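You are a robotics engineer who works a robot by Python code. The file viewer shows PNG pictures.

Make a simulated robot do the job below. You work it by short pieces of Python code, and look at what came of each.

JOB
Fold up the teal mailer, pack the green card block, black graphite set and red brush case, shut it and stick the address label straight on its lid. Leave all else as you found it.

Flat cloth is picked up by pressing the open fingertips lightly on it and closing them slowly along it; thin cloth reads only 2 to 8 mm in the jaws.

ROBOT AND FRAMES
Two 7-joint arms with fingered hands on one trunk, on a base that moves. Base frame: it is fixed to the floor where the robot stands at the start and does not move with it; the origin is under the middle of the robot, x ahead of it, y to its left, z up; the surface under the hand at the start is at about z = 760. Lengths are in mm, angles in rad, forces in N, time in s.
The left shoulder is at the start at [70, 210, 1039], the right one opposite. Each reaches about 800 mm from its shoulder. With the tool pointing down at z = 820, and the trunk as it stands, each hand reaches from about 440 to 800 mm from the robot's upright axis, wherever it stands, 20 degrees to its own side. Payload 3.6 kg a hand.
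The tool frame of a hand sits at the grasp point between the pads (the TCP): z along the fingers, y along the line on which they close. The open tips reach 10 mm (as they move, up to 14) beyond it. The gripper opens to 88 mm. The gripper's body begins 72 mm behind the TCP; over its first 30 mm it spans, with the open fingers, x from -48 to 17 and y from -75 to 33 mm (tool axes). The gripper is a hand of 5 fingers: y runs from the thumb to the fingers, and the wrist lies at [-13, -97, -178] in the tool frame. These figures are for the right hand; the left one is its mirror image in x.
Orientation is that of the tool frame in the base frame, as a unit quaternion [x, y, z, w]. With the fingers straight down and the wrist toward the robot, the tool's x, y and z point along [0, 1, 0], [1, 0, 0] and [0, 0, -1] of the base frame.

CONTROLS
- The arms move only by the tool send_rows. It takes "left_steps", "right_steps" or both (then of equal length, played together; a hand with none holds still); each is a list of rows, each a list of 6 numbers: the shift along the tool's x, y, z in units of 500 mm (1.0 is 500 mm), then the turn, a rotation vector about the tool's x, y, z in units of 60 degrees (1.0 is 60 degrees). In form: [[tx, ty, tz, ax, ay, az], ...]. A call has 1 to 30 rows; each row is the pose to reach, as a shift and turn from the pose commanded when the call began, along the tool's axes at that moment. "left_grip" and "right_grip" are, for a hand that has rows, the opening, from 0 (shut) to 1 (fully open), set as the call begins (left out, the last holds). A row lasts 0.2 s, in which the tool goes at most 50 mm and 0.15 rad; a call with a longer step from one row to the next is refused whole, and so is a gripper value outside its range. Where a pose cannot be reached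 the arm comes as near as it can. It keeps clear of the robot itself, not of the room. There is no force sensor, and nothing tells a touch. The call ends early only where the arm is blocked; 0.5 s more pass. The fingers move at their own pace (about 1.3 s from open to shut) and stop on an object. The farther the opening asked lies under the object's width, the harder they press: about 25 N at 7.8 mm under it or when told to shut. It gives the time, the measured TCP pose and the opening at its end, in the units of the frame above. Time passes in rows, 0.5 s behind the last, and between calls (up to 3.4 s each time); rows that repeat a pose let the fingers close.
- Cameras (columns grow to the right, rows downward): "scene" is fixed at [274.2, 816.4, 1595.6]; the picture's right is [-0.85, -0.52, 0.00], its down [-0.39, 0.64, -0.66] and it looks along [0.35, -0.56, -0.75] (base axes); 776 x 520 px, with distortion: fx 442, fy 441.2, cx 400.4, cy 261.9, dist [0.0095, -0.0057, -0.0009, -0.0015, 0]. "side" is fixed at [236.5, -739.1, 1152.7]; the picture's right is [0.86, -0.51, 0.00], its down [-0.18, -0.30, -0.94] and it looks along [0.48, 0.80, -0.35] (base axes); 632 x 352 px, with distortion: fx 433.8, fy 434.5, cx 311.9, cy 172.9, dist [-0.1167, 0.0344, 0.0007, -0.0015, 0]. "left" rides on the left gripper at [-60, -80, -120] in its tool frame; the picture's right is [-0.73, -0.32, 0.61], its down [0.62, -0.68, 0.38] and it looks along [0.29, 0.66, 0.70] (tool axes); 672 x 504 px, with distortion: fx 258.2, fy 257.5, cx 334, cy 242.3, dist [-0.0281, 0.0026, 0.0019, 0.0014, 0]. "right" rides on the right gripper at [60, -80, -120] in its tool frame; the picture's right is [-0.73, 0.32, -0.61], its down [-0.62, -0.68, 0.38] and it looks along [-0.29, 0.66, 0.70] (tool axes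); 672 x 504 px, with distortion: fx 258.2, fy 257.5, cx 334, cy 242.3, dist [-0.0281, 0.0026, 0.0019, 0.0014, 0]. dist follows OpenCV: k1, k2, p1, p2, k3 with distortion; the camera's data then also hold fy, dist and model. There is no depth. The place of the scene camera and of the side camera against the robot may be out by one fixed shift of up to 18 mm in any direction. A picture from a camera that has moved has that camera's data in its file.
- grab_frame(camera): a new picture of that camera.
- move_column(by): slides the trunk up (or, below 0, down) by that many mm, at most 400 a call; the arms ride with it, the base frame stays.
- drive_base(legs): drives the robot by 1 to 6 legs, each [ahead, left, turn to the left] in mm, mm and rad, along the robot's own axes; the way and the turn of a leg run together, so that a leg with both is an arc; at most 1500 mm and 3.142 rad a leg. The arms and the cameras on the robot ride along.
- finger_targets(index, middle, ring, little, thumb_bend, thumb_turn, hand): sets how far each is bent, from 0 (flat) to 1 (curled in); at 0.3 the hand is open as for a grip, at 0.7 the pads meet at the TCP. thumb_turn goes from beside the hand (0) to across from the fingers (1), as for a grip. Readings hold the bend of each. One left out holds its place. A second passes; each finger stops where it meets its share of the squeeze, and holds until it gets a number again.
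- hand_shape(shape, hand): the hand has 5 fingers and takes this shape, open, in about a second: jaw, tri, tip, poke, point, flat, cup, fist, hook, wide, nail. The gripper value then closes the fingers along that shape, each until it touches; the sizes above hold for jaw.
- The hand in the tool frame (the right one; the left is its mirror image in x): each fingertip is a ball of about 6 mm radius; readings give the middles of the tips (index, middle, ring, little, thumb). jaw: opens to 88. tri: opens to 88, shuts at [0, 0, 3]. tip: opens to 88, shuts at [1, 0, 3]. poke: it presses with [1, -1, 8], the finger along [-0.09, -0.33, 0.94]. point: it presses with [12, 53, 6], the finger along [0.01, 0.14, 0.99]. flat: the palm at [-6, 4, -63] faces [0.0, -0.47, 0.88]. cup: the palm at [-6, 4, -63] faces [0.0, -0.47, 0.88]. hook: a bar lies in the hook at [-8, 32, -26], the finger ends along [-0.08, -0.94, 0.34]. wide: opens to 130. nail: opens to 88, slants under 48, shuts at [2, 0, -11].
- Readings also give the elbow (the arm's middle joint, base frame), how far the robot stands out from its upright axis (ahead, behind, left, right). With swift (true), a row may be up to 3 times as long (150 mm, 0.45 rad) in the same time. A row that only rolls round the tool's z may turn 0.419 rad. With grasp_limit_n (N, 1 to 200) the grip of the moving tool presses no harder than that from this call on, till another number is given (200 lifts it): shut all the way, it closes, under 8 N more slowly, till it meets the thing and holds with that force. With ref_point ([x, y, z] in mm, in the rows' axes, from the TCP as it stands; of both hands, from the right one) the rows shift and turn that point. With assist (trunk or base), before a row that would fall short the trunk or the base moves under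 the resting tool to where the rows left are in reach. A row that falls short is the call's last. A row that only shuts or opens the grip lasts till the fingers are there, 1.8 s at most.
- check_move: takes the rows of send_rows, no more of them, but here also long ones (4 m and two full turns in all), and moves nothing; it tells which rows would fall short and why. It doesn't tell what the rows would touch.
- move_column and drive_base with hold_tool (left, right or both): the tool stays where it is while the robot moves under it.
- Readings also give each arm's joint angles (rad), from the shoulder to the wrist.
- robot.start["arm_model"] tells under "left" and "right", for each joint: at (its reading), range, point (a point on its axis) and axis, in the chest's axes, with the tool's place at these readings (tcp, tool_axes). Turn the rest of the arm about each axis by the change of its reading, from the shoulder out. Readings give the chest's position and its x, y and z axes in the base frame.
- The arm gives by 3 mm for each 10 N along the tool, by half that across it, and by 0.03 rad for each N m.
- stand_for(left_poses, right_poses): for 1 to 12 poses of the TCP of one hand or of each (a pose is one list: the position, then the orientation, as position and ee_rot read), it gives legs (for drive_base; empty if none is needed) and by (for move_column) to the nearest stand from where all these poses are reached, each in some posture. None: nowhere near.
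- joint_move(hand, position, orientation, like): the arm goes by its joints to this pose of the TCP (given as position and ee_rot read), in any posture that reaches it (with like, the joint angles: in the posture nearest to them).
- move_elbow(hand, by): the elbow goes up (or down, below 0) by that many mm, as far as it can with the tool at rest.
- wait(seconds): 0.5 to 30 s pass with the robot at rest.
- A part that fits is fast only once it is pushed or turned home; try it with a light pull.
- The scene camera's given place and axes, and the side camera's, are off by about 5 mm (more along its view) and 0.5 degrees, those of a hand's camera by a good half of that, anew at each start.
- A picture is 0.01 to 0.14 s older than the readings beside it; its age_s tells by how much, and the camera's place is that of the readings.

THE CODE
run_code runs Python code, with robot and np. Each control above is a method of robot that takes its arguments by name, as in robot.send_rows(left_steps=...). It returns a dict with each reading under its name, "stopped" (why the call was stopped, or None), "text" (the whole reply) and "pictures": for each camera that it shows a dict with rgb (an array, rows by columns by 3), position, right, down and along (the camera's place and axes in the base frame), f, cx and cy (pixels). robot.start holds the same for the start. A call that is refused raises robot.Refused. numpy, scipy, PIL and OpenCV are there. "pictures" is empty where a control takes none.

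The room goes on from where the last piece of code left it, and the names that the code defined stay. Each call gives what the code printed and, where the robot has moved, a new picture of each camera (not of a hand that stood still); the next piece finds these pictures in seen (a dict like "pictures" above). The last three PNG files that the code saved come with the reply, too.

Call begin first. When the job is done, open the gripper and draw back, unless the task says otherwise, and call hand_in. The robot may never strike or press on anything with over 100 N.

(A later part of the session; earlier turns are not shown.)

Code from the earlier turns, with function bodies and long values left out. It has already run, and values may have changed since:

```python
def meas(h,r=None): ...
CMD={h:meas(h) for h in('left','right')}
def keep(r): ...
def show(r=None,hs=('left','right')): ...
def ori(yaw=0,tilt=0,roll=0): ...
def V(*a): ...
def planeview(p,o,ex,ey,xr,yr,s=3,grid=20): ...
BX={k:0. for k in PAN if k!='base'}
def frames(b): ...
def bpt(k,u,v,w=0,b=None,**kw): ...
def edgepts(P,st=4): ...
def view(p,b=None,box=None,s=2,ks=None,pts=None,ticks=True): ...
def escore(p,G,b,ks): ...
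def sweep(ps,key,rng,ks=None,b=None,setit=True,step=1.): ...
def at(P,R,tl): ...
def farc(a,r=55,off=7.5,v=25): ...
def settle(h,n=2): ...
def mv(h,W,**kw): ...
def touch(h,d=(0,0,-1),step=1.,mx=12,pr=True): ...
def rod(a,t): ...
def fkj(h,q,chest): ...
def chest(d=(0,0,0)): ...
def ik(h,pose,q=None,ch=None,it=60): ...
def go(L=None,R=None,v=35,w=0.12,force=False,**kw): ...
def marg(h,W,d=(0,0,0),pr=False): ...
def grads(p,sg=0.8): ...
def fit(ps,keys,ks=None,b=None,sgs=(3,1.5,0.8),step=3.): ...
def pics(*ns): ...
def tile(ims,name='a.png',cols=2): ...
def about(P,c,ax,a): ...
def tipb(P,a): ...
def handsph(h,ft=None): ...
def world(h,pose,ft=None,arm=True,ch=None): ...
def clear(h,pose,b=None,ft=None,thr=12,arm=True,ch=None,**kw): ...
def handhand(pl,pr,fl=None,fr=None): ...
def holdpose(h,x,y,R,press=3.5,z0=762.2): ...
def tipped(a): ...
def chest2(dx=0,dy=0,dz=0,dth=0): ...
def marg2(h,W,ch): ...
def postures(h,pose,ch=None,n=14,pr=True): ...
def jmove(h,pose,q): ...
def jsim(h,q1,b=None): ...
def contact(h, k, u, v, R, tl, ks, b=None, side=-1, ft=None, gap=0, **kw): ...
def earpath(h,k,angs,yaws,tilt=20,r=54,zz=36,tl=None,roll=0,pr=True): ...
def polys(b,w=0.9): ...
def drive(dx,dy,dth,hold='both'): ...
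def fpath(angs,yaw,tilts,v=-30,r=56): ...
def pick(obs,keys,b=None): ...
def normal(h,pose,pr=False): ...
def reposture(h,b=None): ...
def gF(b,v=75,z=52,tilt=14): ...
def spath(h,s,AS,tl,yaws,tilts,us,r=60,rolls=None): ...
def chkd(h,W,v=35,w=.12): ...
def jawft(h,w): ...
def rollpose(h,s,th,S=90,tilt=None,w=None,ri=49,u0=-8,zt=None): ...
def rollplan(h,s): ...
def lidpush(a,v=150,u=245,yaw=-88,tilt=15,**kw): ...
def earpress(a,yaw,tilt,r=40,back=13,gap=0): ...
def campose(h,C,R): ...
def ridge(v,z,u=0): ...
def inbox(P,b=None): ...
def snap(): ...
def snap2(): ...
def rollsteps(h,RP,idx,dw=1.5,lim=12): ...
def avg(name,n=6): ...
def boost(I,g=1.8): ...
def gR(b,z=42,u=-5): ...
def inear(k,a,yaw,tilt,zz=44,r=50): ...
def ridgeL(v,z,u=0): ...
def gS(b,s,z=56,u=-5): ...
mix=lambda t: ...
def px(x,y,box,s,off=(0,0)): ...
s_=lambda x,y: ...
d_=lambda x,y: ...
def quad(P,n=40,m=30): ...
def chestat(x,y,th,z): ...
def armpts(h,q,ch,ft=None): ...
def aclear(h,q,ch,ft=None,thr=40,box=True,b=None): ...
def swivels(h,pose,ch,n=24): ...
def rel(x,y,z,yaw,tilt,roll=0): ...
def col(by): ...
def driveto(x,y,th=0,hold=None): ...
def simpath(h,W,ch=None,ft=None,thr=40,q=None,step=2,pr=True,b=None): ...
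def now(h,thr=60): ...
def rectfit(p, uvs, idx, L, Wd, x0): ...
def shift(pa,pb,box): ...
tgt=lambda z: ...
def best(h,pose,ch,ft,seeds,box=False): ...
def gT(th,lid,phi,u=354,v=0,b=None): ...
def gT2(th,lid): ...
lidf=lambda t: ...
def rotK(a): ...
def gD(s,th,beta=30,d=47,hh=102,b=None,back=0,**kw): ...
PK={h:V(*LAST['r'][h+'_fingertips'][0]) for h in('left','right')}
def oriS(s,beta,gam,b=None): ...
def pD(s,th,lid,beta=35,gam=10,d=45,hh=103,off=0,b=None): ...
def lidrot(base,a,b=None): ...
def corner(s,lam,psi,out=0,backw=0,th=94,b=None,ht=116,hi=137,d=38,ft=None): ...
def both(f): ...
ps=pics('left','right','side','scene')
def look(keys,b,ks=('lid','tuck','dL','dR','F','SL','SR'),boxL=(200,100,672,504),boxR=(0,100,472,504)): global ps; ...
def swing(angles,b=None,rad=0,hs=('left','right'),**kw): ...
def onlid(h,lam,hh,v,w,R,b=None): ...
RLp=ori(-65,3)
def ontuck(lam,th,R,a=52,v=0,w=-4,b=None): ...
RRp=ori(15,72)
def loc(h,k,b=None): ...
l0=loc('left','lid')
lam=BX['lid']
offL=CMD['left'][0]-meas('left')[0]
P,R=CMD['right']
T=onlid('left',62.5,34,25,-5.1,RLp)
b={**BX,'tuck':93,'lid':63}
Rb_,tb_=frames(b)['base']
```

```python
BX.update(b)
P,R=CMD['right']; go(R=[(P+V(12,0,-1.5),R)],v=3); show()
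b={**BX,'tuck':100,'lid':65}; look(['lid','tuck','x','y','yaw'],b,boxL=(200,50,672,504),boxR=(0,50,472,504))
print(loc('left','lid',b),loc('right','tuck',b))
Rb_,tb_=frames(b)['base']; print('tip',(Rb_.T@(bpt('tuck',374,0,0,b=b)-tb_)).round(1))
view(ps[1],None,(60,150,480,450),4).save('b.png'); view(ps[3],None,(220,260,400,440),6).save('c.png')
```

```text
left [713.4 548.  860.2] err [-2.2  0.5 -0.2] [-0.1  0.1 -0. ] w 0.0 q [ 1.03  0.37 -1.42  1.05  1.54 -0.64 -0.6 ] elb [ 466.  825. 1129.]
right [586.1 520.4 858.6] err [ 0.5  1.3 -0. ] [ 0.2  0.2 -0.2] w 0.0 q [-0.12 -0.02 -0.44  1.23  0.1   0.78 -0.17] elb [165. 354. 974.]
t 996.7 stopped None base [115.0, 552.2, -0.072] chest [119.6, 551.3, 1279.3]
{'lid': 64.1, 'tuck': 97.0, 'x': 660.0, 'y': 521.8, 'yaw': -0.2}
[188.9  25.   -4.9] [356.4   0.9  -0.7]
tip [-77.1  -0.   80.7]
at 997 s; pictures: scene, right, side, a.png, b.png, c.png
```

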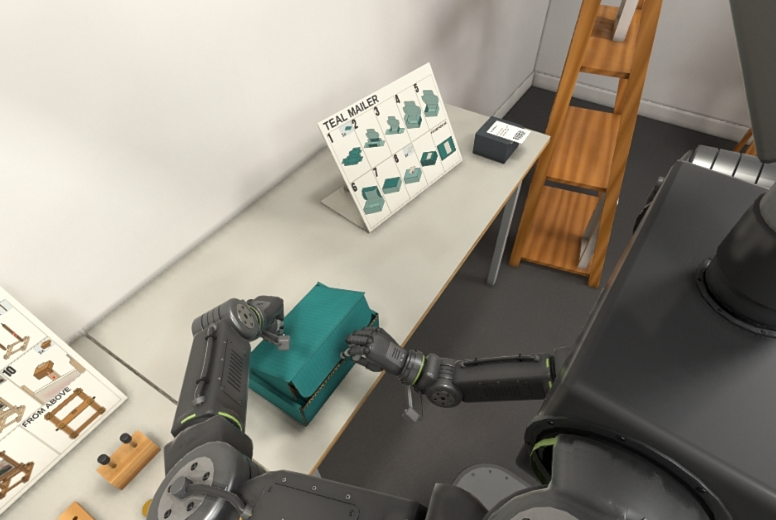

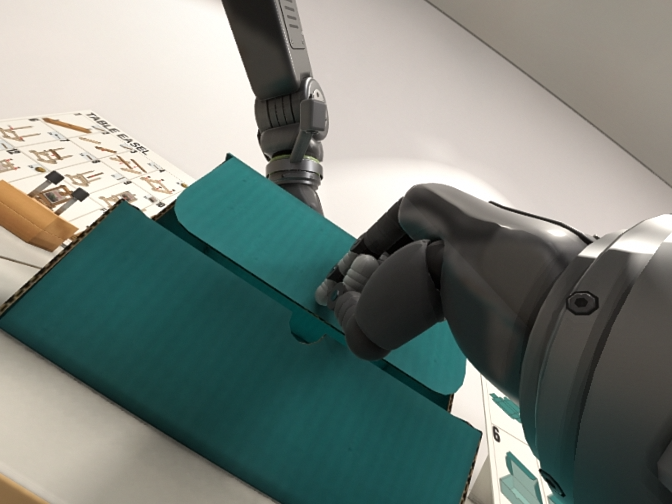

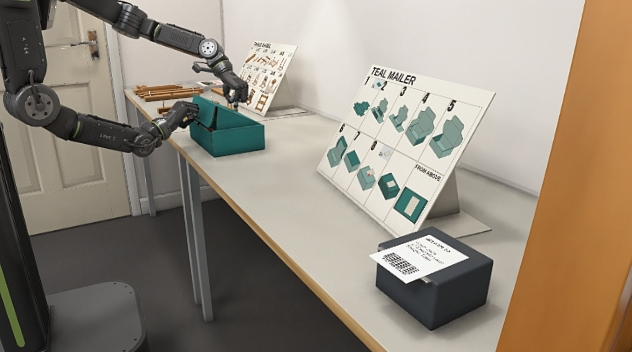

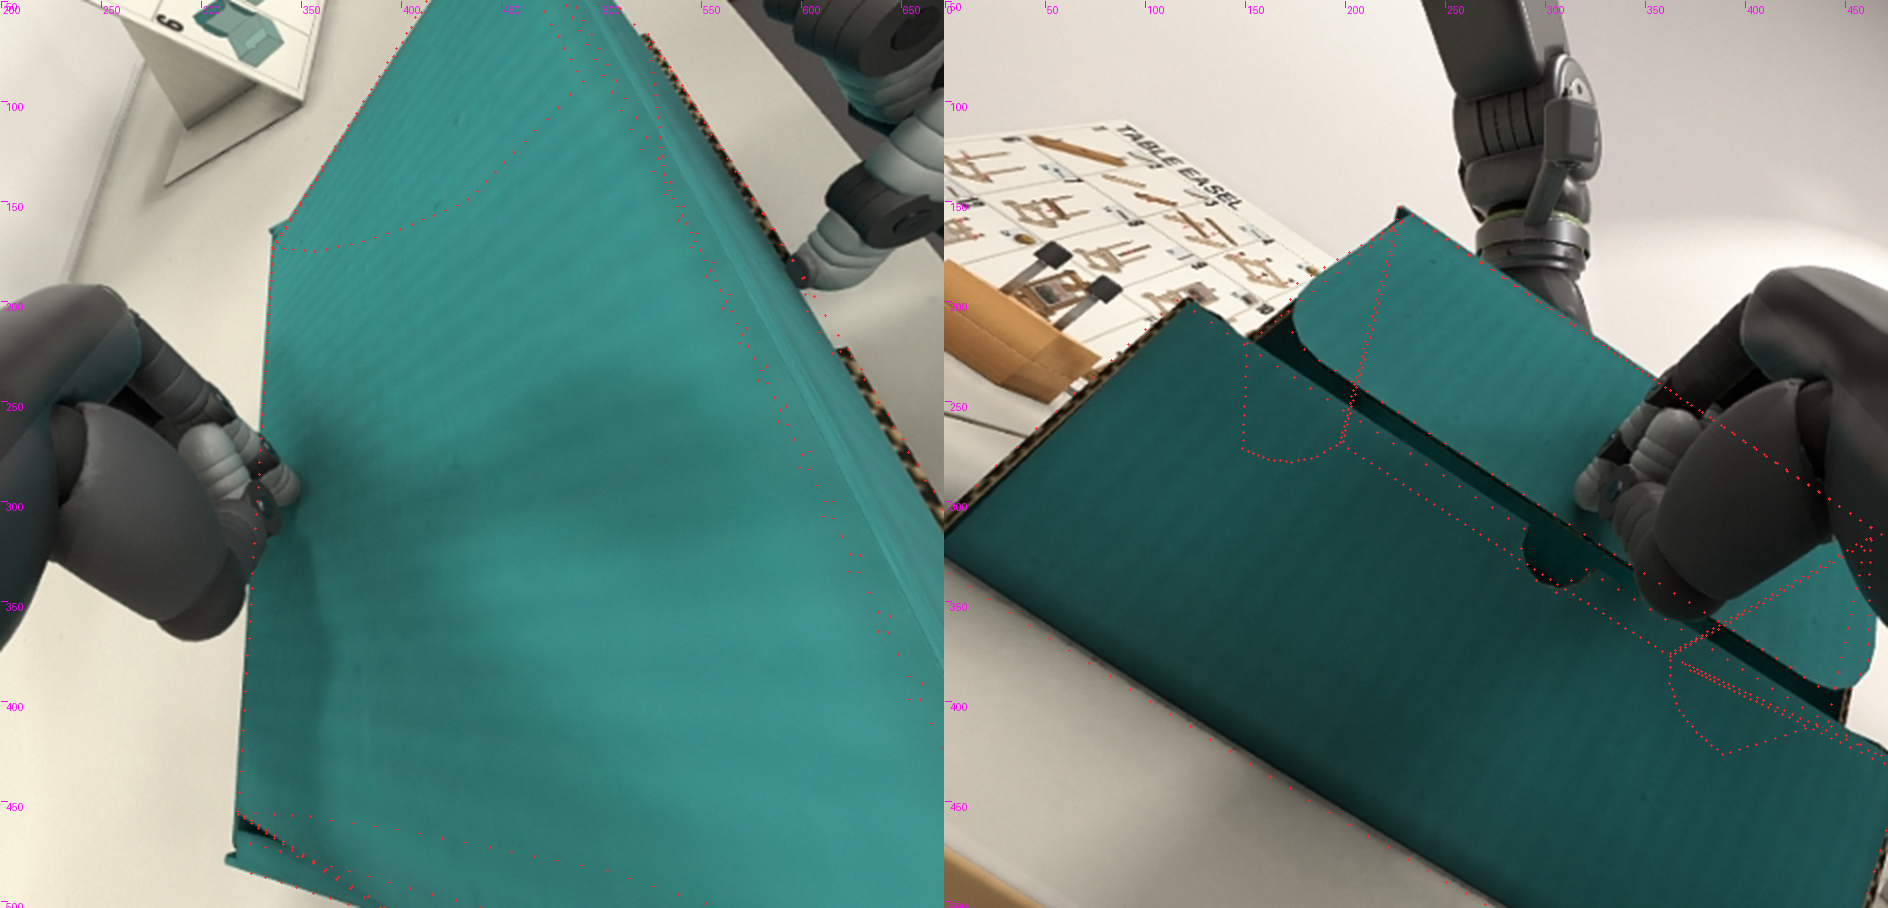

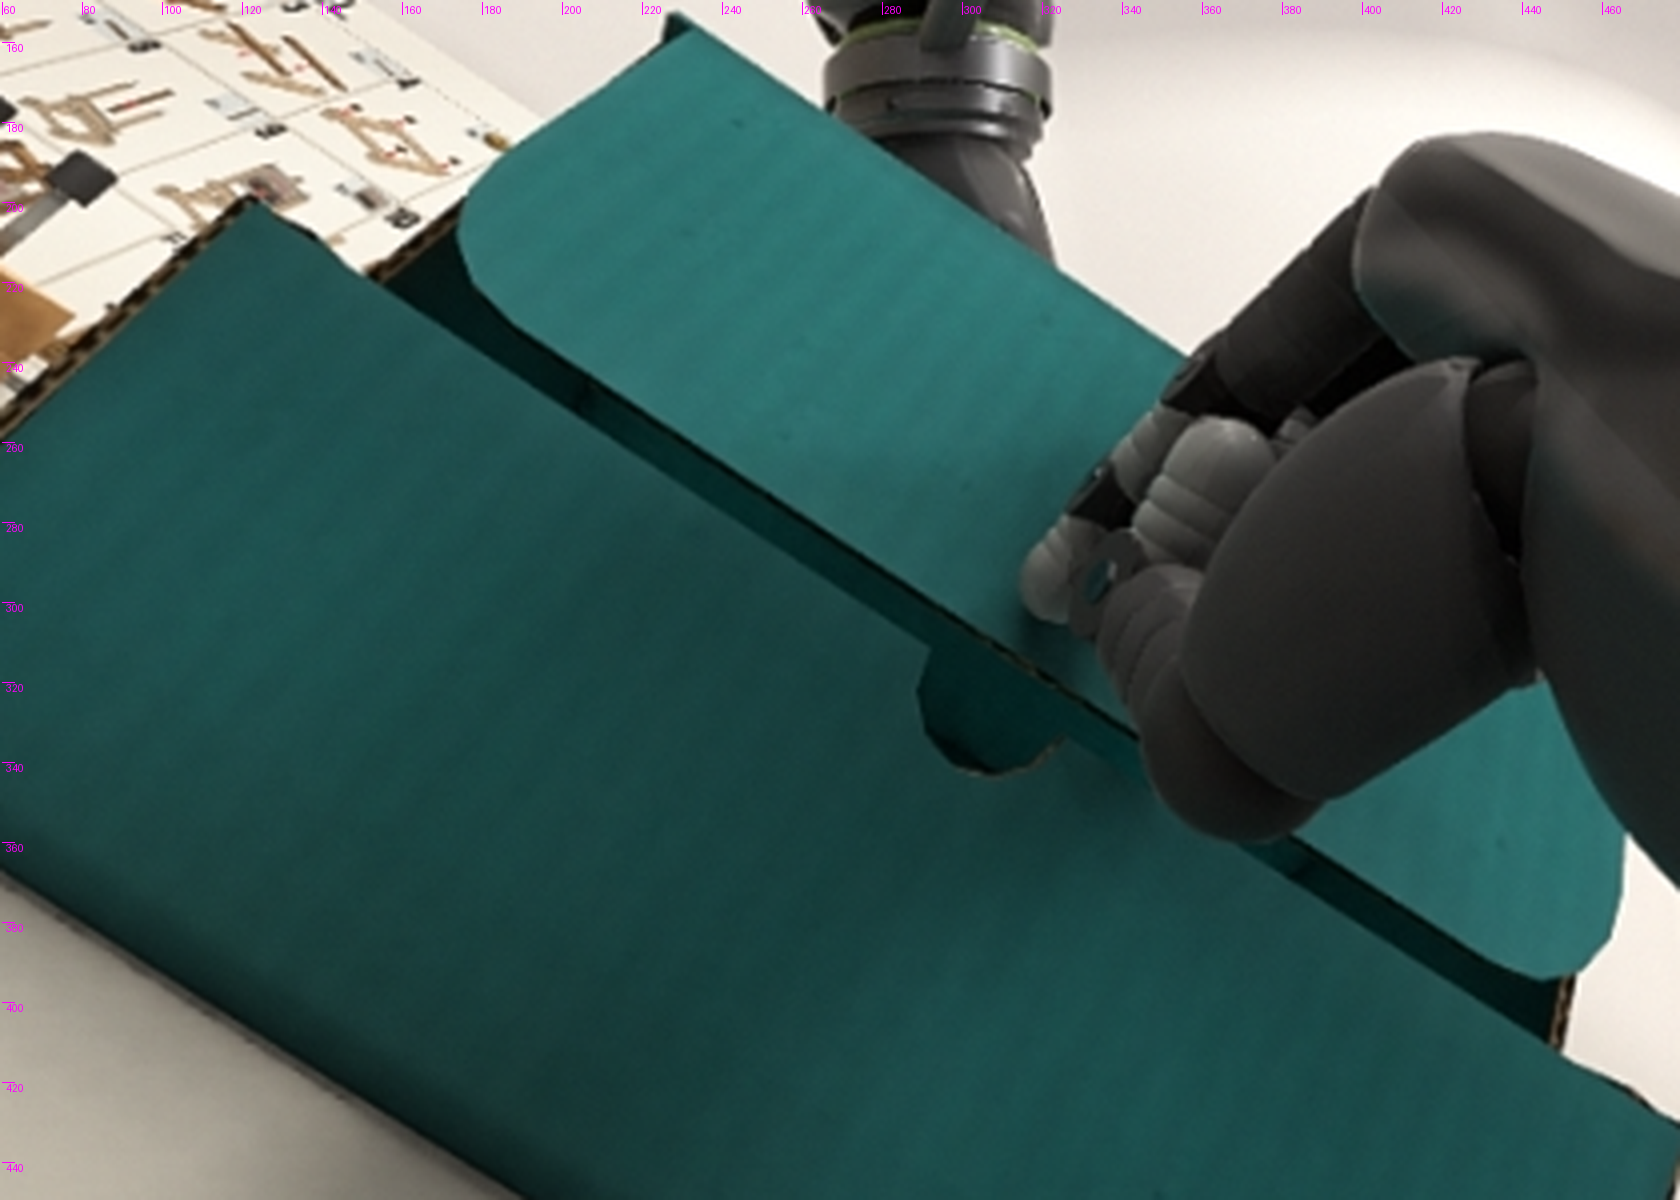

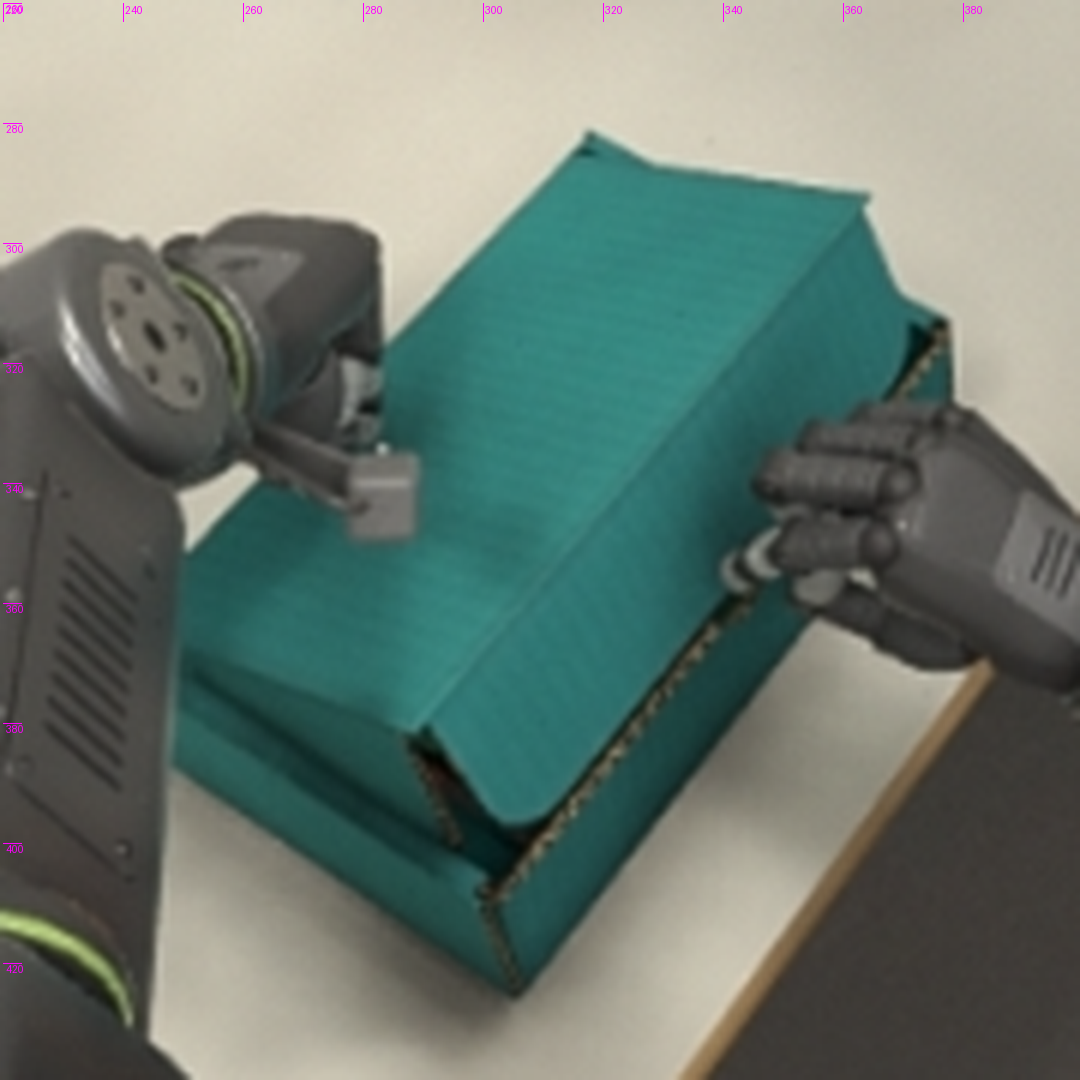

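```python
BX.update(b); BX['tuck']=101
l0=loc('left','lid'); offL=CMD['left'][0]-meas('left')[0]
T=onlid('left',72,l0[0]-152.5,l0[1],l0[2],RLp)
P,R=CMD['right']
print(T[0]+offL-CMD['left'][0], clear('right',(P+V(0.5,0,-12),R),thr=12,lid=72))
n=6
go(L=[(CMD['left'][0]+(T[0]+offL-CMD['left'][0])*i/n,RLp) for i in range(1,n+1)],R=[(P+V(0.5,0,-12)*i/n,R) for i in range(1,n+1)],v=3); show()
b={**BX,'tuck':100,'lid':71}; ps=pics('left','right','side','scene'); print(fit(ps,['lid','x','y','yaw'],['lid','F','SL','SR'],b=b))
print(loc('left','lid',b),loc('right','tuck',b))
tile([view(ps[1],None,(60,150,480,450),2.4),view(ps[3],None,(220,260,400,440),4.5)])
```

```text
[-2.72400626  0.00892484 -4.2645058 ] {'index:tuck': 3, 'index:F': 4}
left [712.5 546.6 856.9] err [-0.3 -0.9  0.8] [-0.2  0.  -0. ] w 0.0 q [ 1.02  0.37 -1.42  1.05  1.53 -0.64 -0.6 ] elb [ 463.  822. 1129.]
right [586.4 519.1 846.5] err [ 0.3 -0.  -0.1] [ 0.1  0.1 -0.1] w 0.0 q [-0.09 -0.03 -0.44  1.15  0.1   0.83 -0.17] elb [171. 357. 973.]
t 998.1 stopped None base [115.1, 552.2, -0.072] chest [119.6, 551.1, 1279.3]
{'lid': 68.5, 'x': 659.4, 'y': 522.8, 'yaw': -0.3}
[187.3  22.7  -4.5] [356.1  -1.5  -1.2]
at 998 s; pictures: scene, right, side
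```

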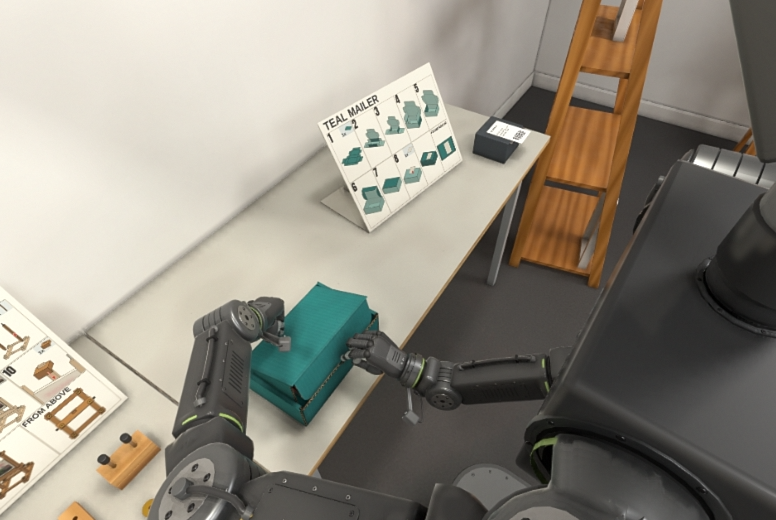

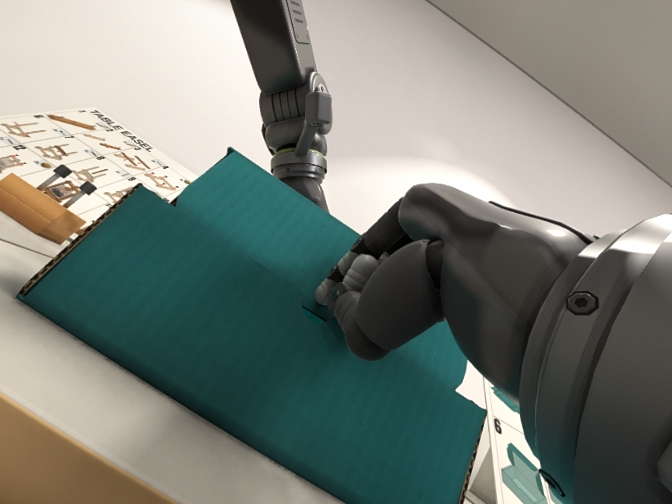

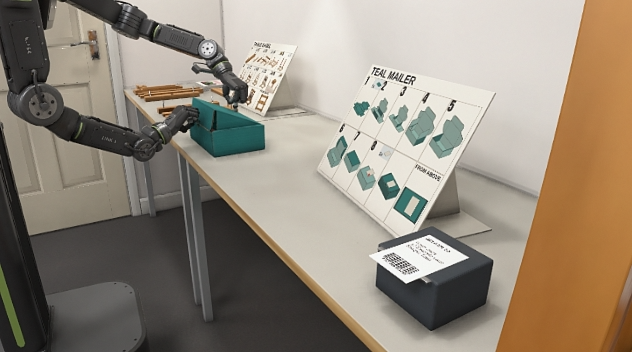

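```python
BX.update(b)
PL=CMD['left'][0]; P,R=CMD['right']; n=4
go(L=[(PL+V(-1.3,0,-3.8)*i/n,RLp) for i in range(1,n+1)],R=[(P+V(-2,0,-1)*i/n,R) for i in range(1,n+1)],v=3); show()
b={**BX,'tuck':99,'lid':74}; ps=pics('left','right','side','scene'); print(fit(ps,['lid','x','y','yaw'],['lid','F','SL','SR'],b=b))
if b['lid']>71:
    go(R=[(P+V(-14,0,3),R),(P+V(-45,-10,25),R)],v=8)
    ps=pics('left','right','side','scene'); print(fit(ps,['lid','x','y','yaw'],['lid','F','SL','SR'],b=b))
print(loc('left','lid',b))
tile([view(ps[1],None,(60,150,480,450),2.2),view(ps[3],None,(220,260,400,440),4.5)])
```

```text
left [711.  547.1 856.4] err [-0.5 -0.4  4.1] [-0.3 -0.1  0.1] w 0.0 q [ 1.02  0.37 -1.45  1.04  1.56 -0.62 -0.6 ] elb [ 460.  821. 1132.]
right [583.9 518.8 844.9] err [-0.2 -0.3 -0.7] [ 0.1  0.2 -0. ] w 0.0 q [-0.09 -0.03 -0.44  1.14  0.1   0.84 -0.16] elb [170. 359. 975.]
t 999.5 stopped None base [115.1, 552.2, -0.072] chest [119.9, 551.2, 1281.5]
{'lid': 72.8, 'x': 660.9, 'y': 522.8, 'yaw': -0.2}
{'lid': 73.3, 'x': 660.1, 'y': 522.0, 'yaw': 0.1}
[188.1  24.1  -4.6]
at 1001 s; pictures: scene, right, side, a.png
```

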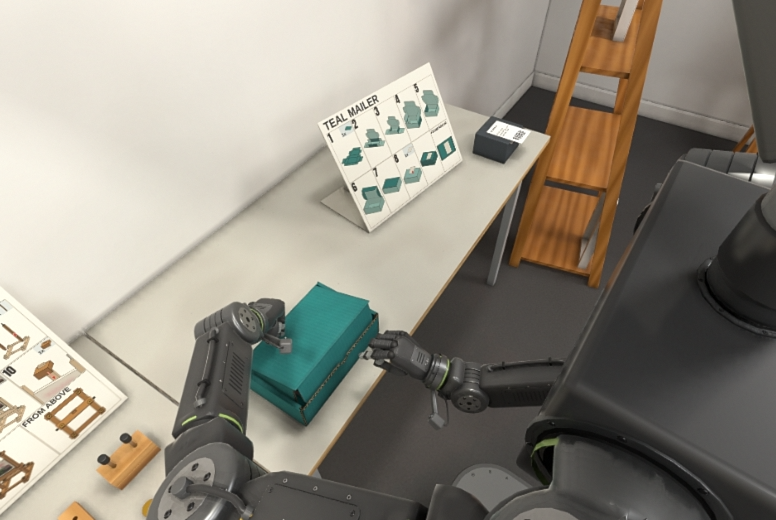

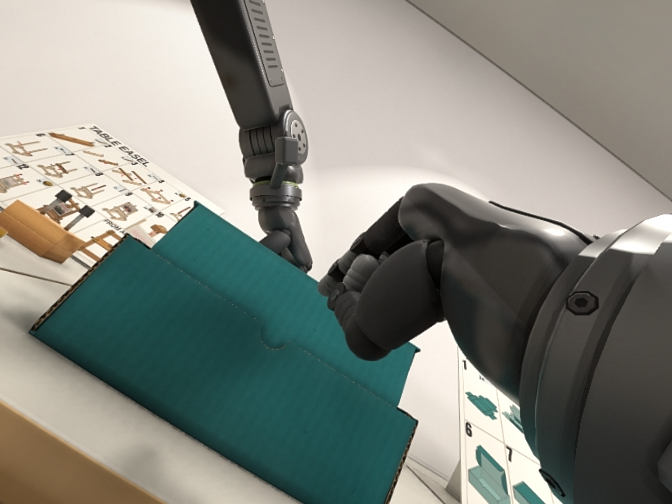

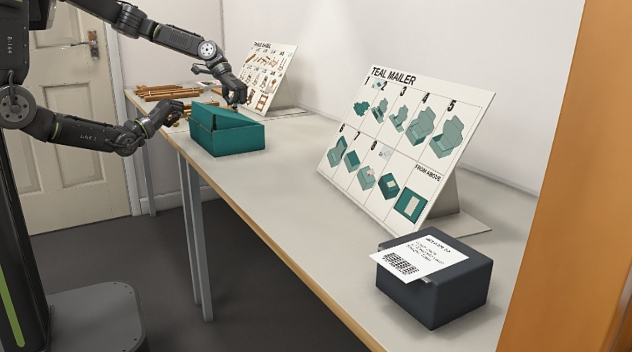

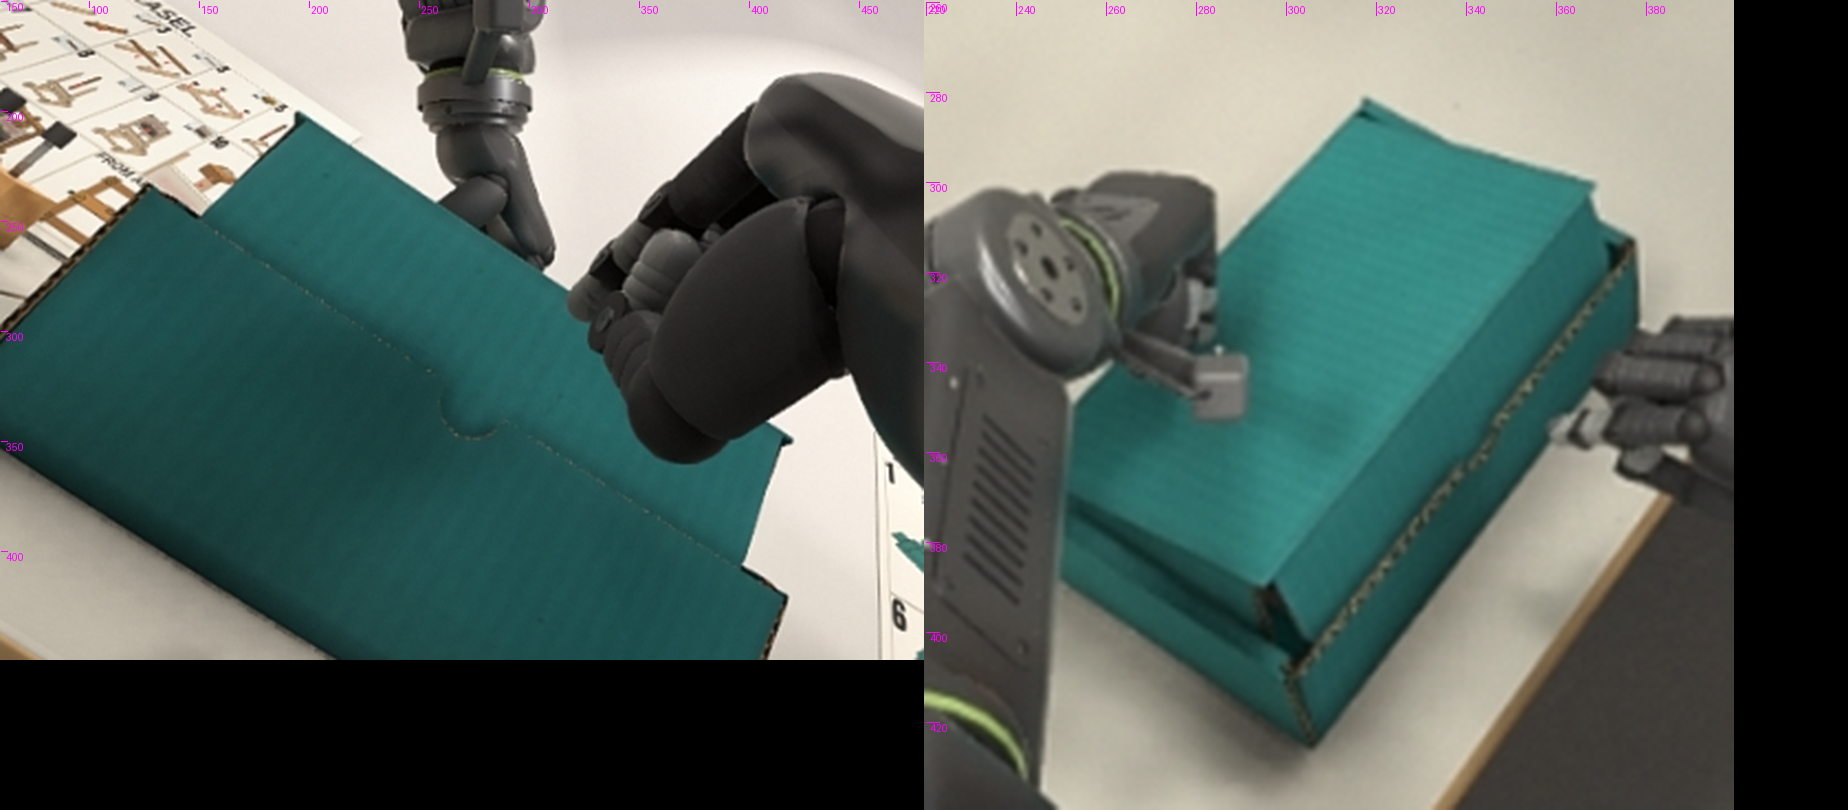

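```python
BX.update(b); BX['tuck']=97
RRq=ori(35,15); lam=BX['lid']
W=[(V(545,470,930),ori(25,50)),onlid('right',lam,136,-15,-40,RRq),onlid('right',lam,136,-15,-5,RRq)]
simpath('right',W,thr=20,step=1); print([handhand(CMD['left'],w) for w in W],chkd('right',W))
print(clear('right',W[-1],thr=20))
```

```text
min margin 0.49 {'box': ('index', -2, [614.0, 504.0, 887.0])} end q [ 0.42  0.47 -0.9   1.78  0.38 -0.79  0.31] elb [ 297.  210. 1029.]
[(125, 'cam', 'index'), (53, 'palm', 'middle'), (59, 'palm', 'middle')] every row is in reach
{'index:lid': -2, 'index:tuck': 7}
at 1001 s; pictures: scene, side
```

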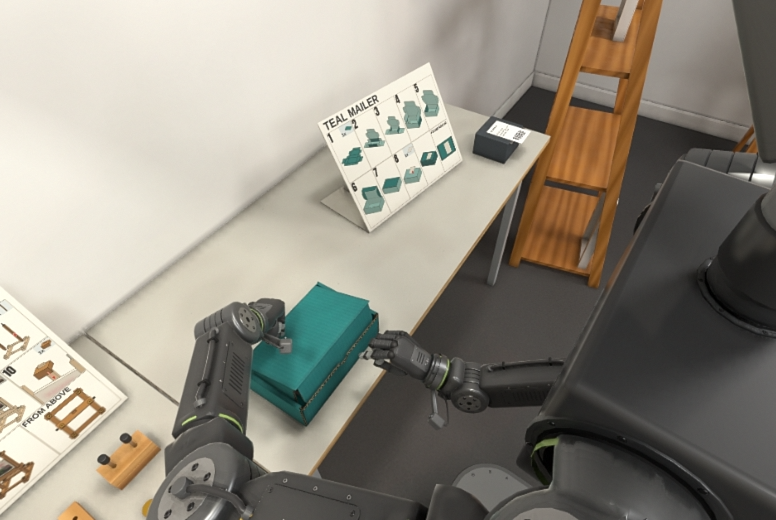

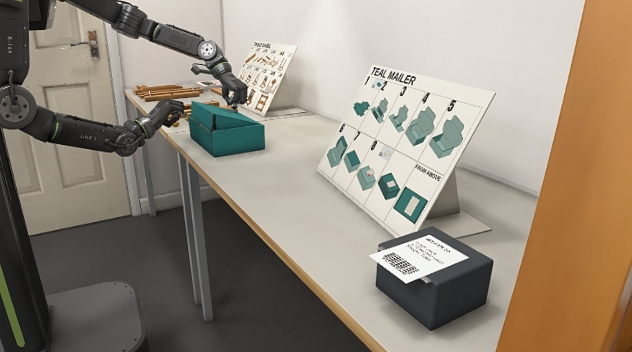

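```python
go(R=W[:2],v=14,w=.08); go(R=W[2:],v=6)
PL=CMD['left'][0]
go(L=[(PL+V(0,0,30),RLp),(V(680,720,930),ori(-70,25))],v=15)
go(R=[onlid('right',l,136,-15,-5,RRq) for l in (76,80,84,88)],v=4); show()
b={**BX,'tuck':90,'lid':88}; look(['lid','x','y','yaw'],b,ks=['lid','F','SL','SR','TL','TR'],boxL=(200,50,672,504),boxR=(0,50,472,504))
print(loc('right','lid',b))
```

```text
left [678.9 720.8 928.5] err [-1.1  0.8 -1.5] [0.2 0.3 0.1] w 0.0 q [ 0.7   0.9  -0.98  1.36  2.21 -0.78 -1.4 ] elb [ 366.  968. 1132.]
right [606.4 503.1 851.2] err [ 0.3 -1.2 -2.5] [ 0.  0. -0.] w 0.0 q [ 0.17  0.25 -0.59  1.72  0.38 -0.8  -0.1 ] elb [240. 274. 987.]
t 1012.9 stopped None base [115.1, 552.2, -0.072] chest [120.7, 553.0, 1279.9]
{'lid': 89.5, 'x': 660.1, 'y': 522.2, 'yaw': -0.7}
[287.7 -17.1  -6.2]
at 1013 s; pictures: scene, right, left, side, a.png
```

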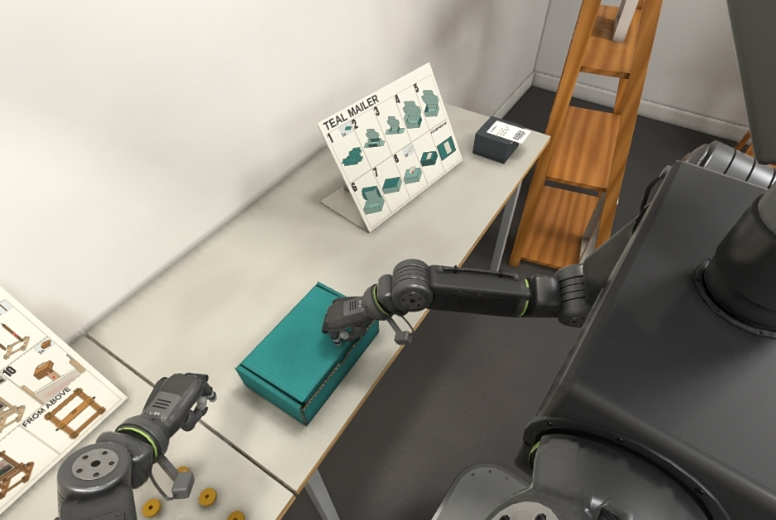

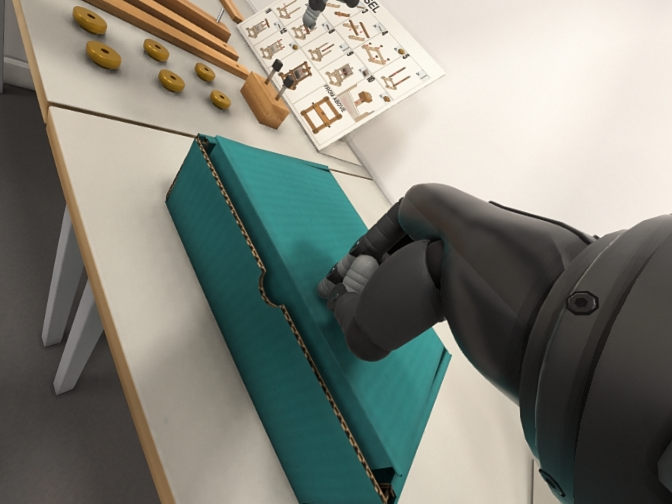

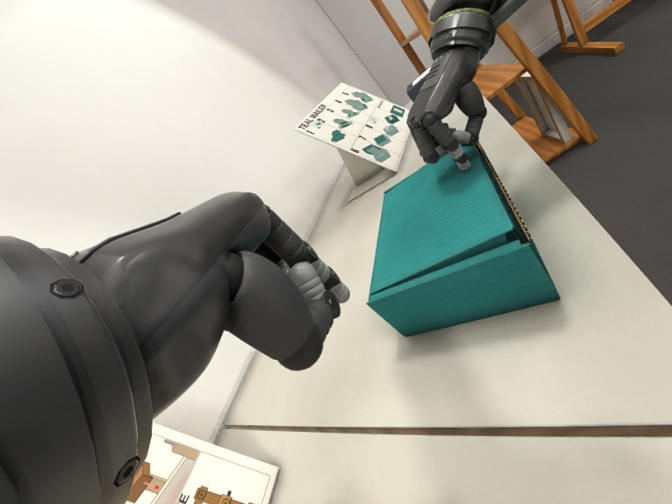

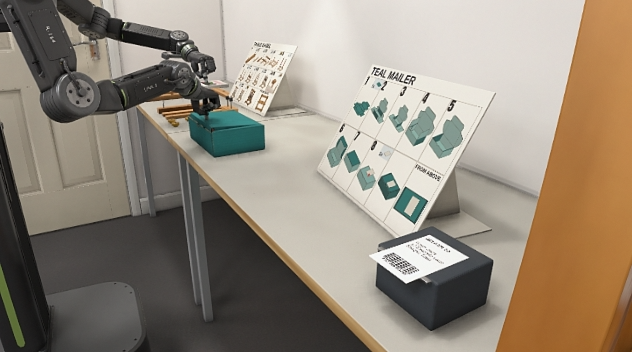

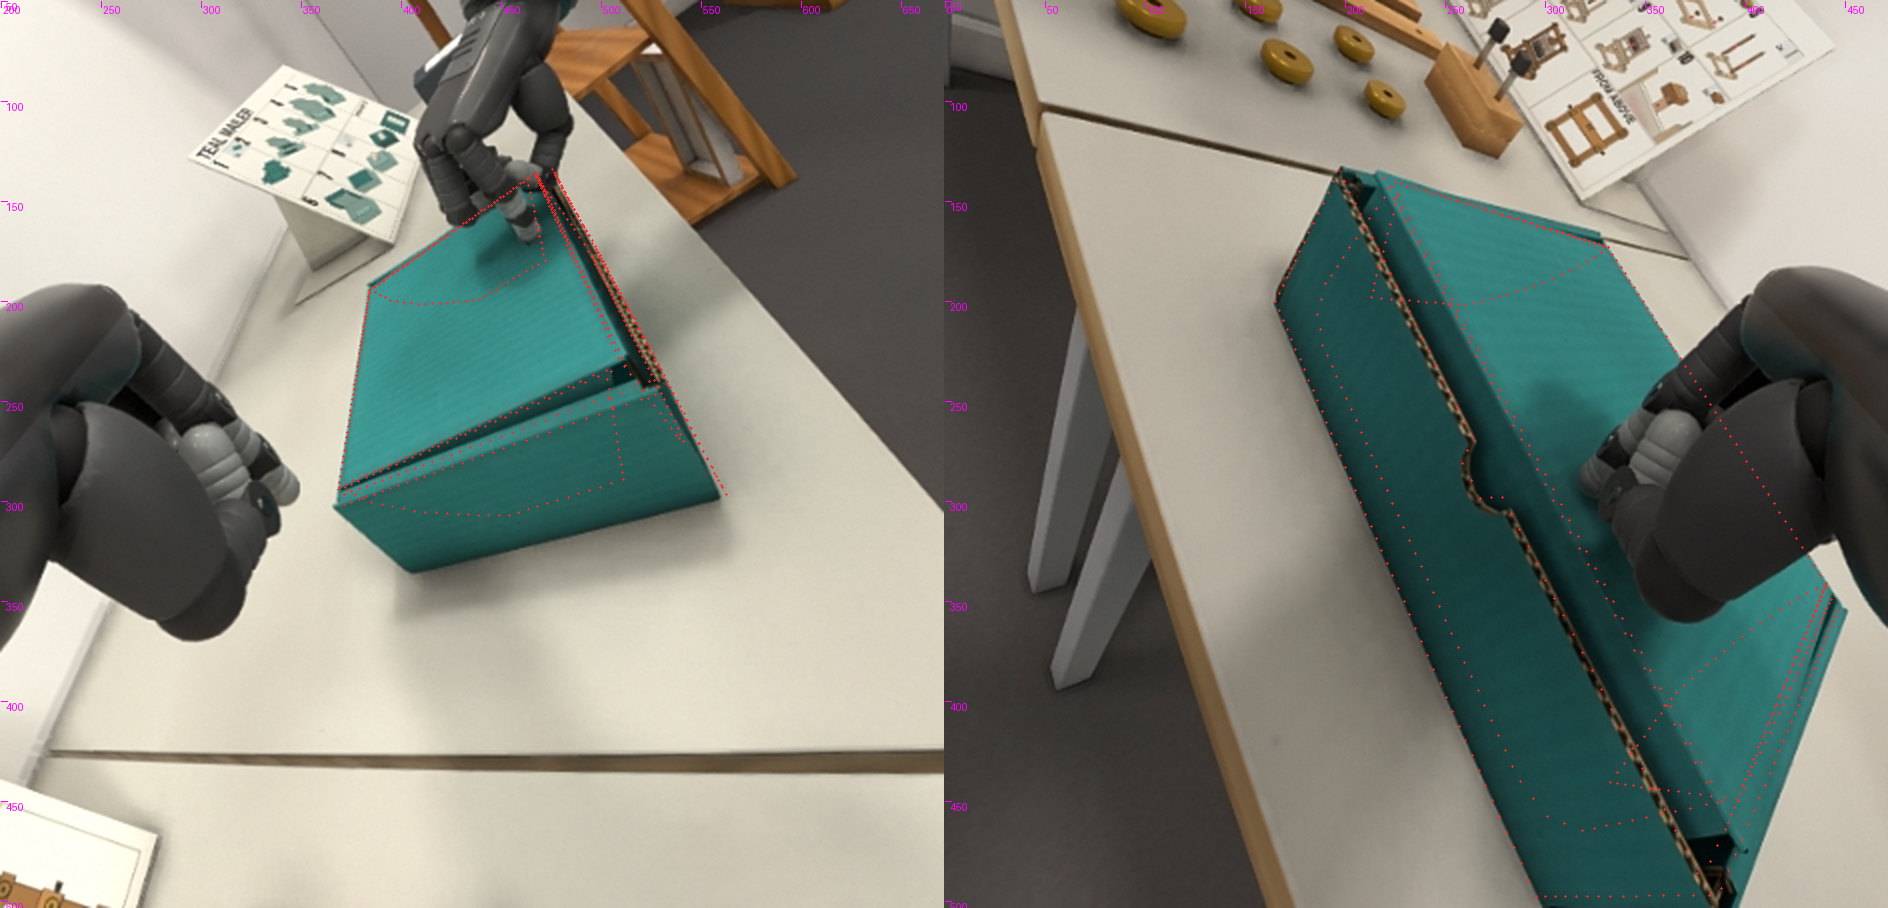

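```python
BX.update(b)
P,R=CMD['right']
for i in range(1,8):
    go(R=[(P+V(0,0,-3*i),R)],v=3)
    e=meas('right')[0]-CMD['right'][0]; print(i,(meas('right')[0]+R.apply(PK['right'])).round(1),e.round(1))
    if e[2]>2: break
keep(robot.wait(seconds=3))
b={**BX,'tuck':88,'lid':93}; look(['lid','x','y','yaw'],b,ks=['lid','F','SL','SR','TL','TR'],boxL=(300,100,672,400),boxR=(100,100,500,504))
print(loc('right','lid',b))
```

```text
1 [606.8 504.8 848.6] [ 0.1 -2.1  0.4]
2 [608.2 505.8 844.9] [ 1.5 -1.1 -0.3]
3 [607.4 504.8 841.3] [ 0.7 -2.1 -0.9]
4 [607.7 506.9 840.8] [1.  0.  1.6]
5 [607.6 504.7 837.8] [ 0.9 -2.2  1.6]
6 [608.  505.  837.6] [ 1.3 -1.9  4.4]
{'lid': 95.4, 'x': 660.2, 'y': 525.0, 'yaw': -0.7}
[286.7 -19.6  -7.8]
at 1020 s; pictures: scene, right, side, a.png
```

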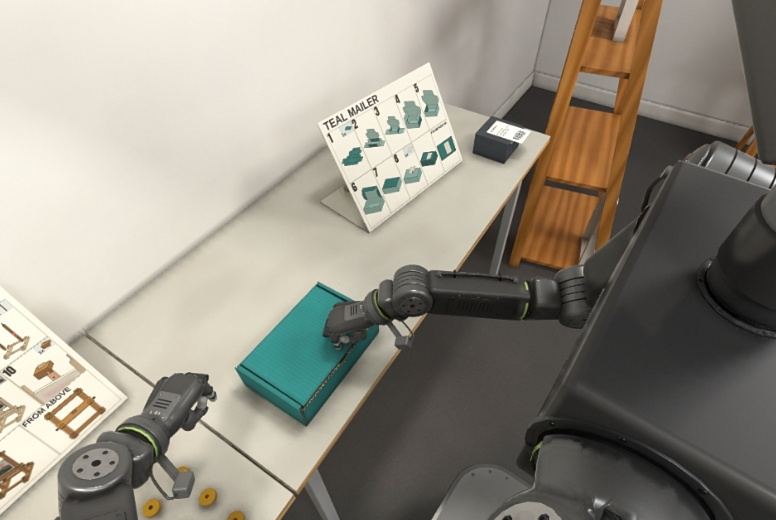

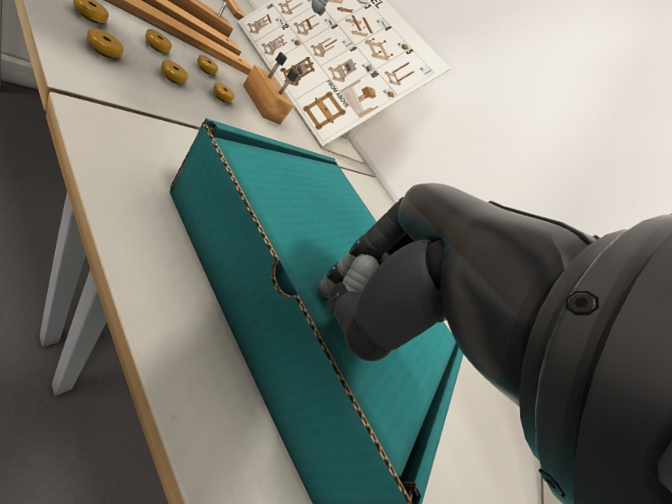

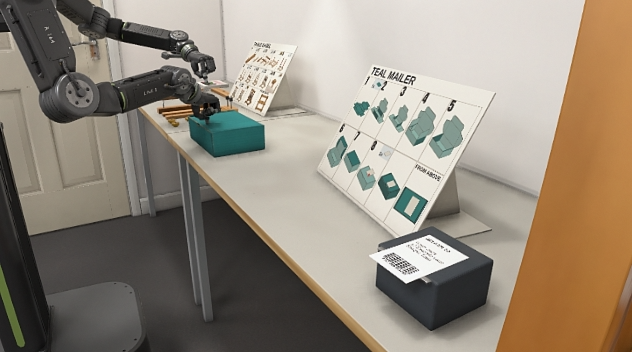

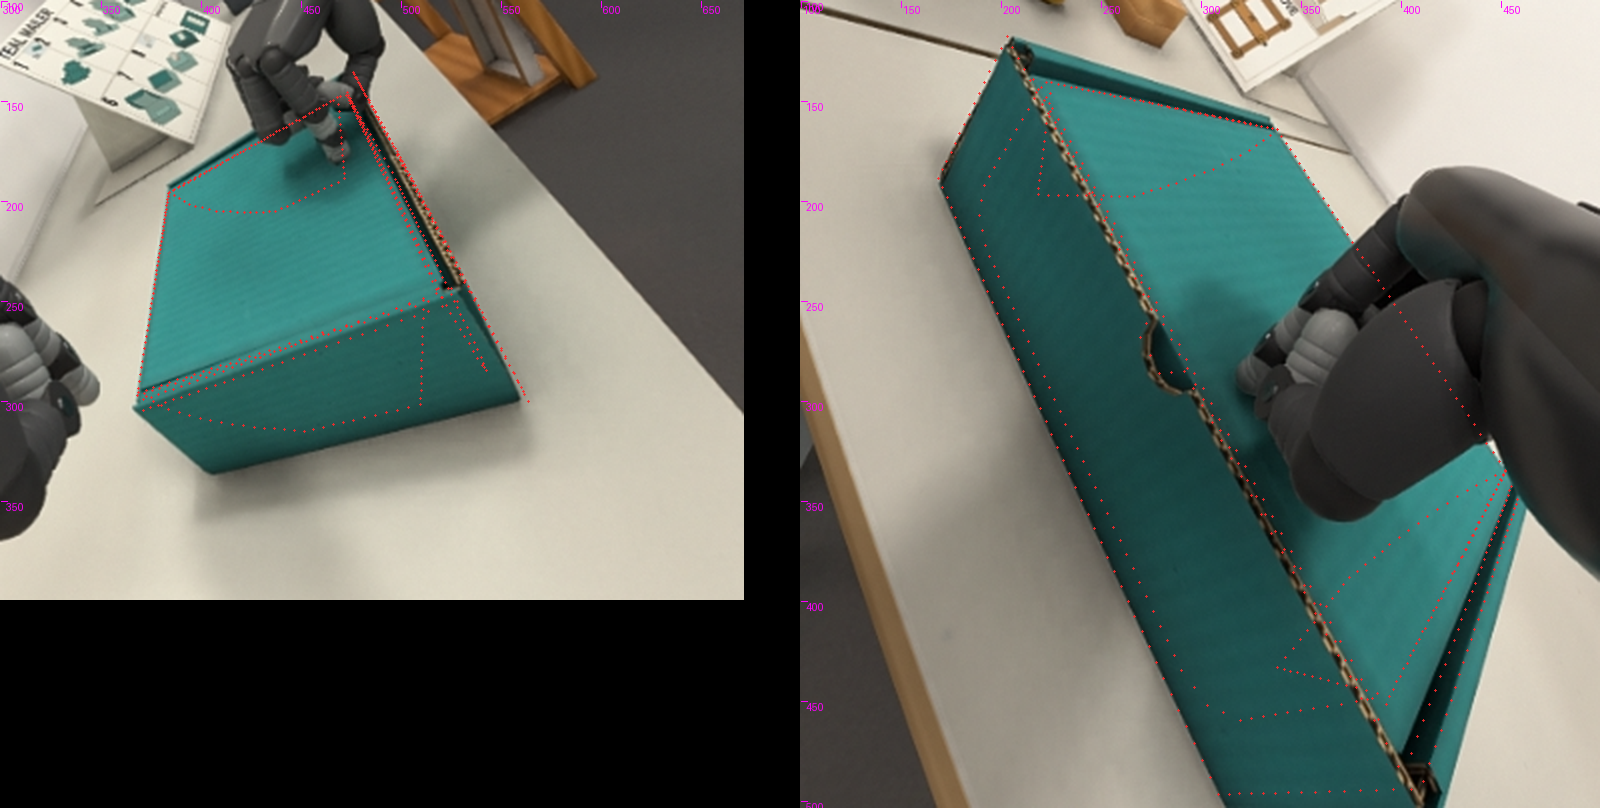

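```python
P,R=CMD['right']
go(R=[(P+V(0,0,24),R)],v=3)
b={**BX,'tuck':88,'lid':93}; look(['lid'],b,ks=['lid'],boxL=(300,100,672,400),boxR=(100,100,500,504))
print(loc('right','lid',b))
keep(robot.wait(seconds=10))
look(['lid'],b,ks=['lid'],boxL=(300,100,672,400),boxR=(100,100,500,504))
print(loc('right','lid',b))
```

```text
{'lid': 95.0}
[286.1 -15.6 -26. ]
{'lid': 94.9}
[285.9 -15.3 -26.4]
at 1032 s; pictures: scene, right, side, a.png
```

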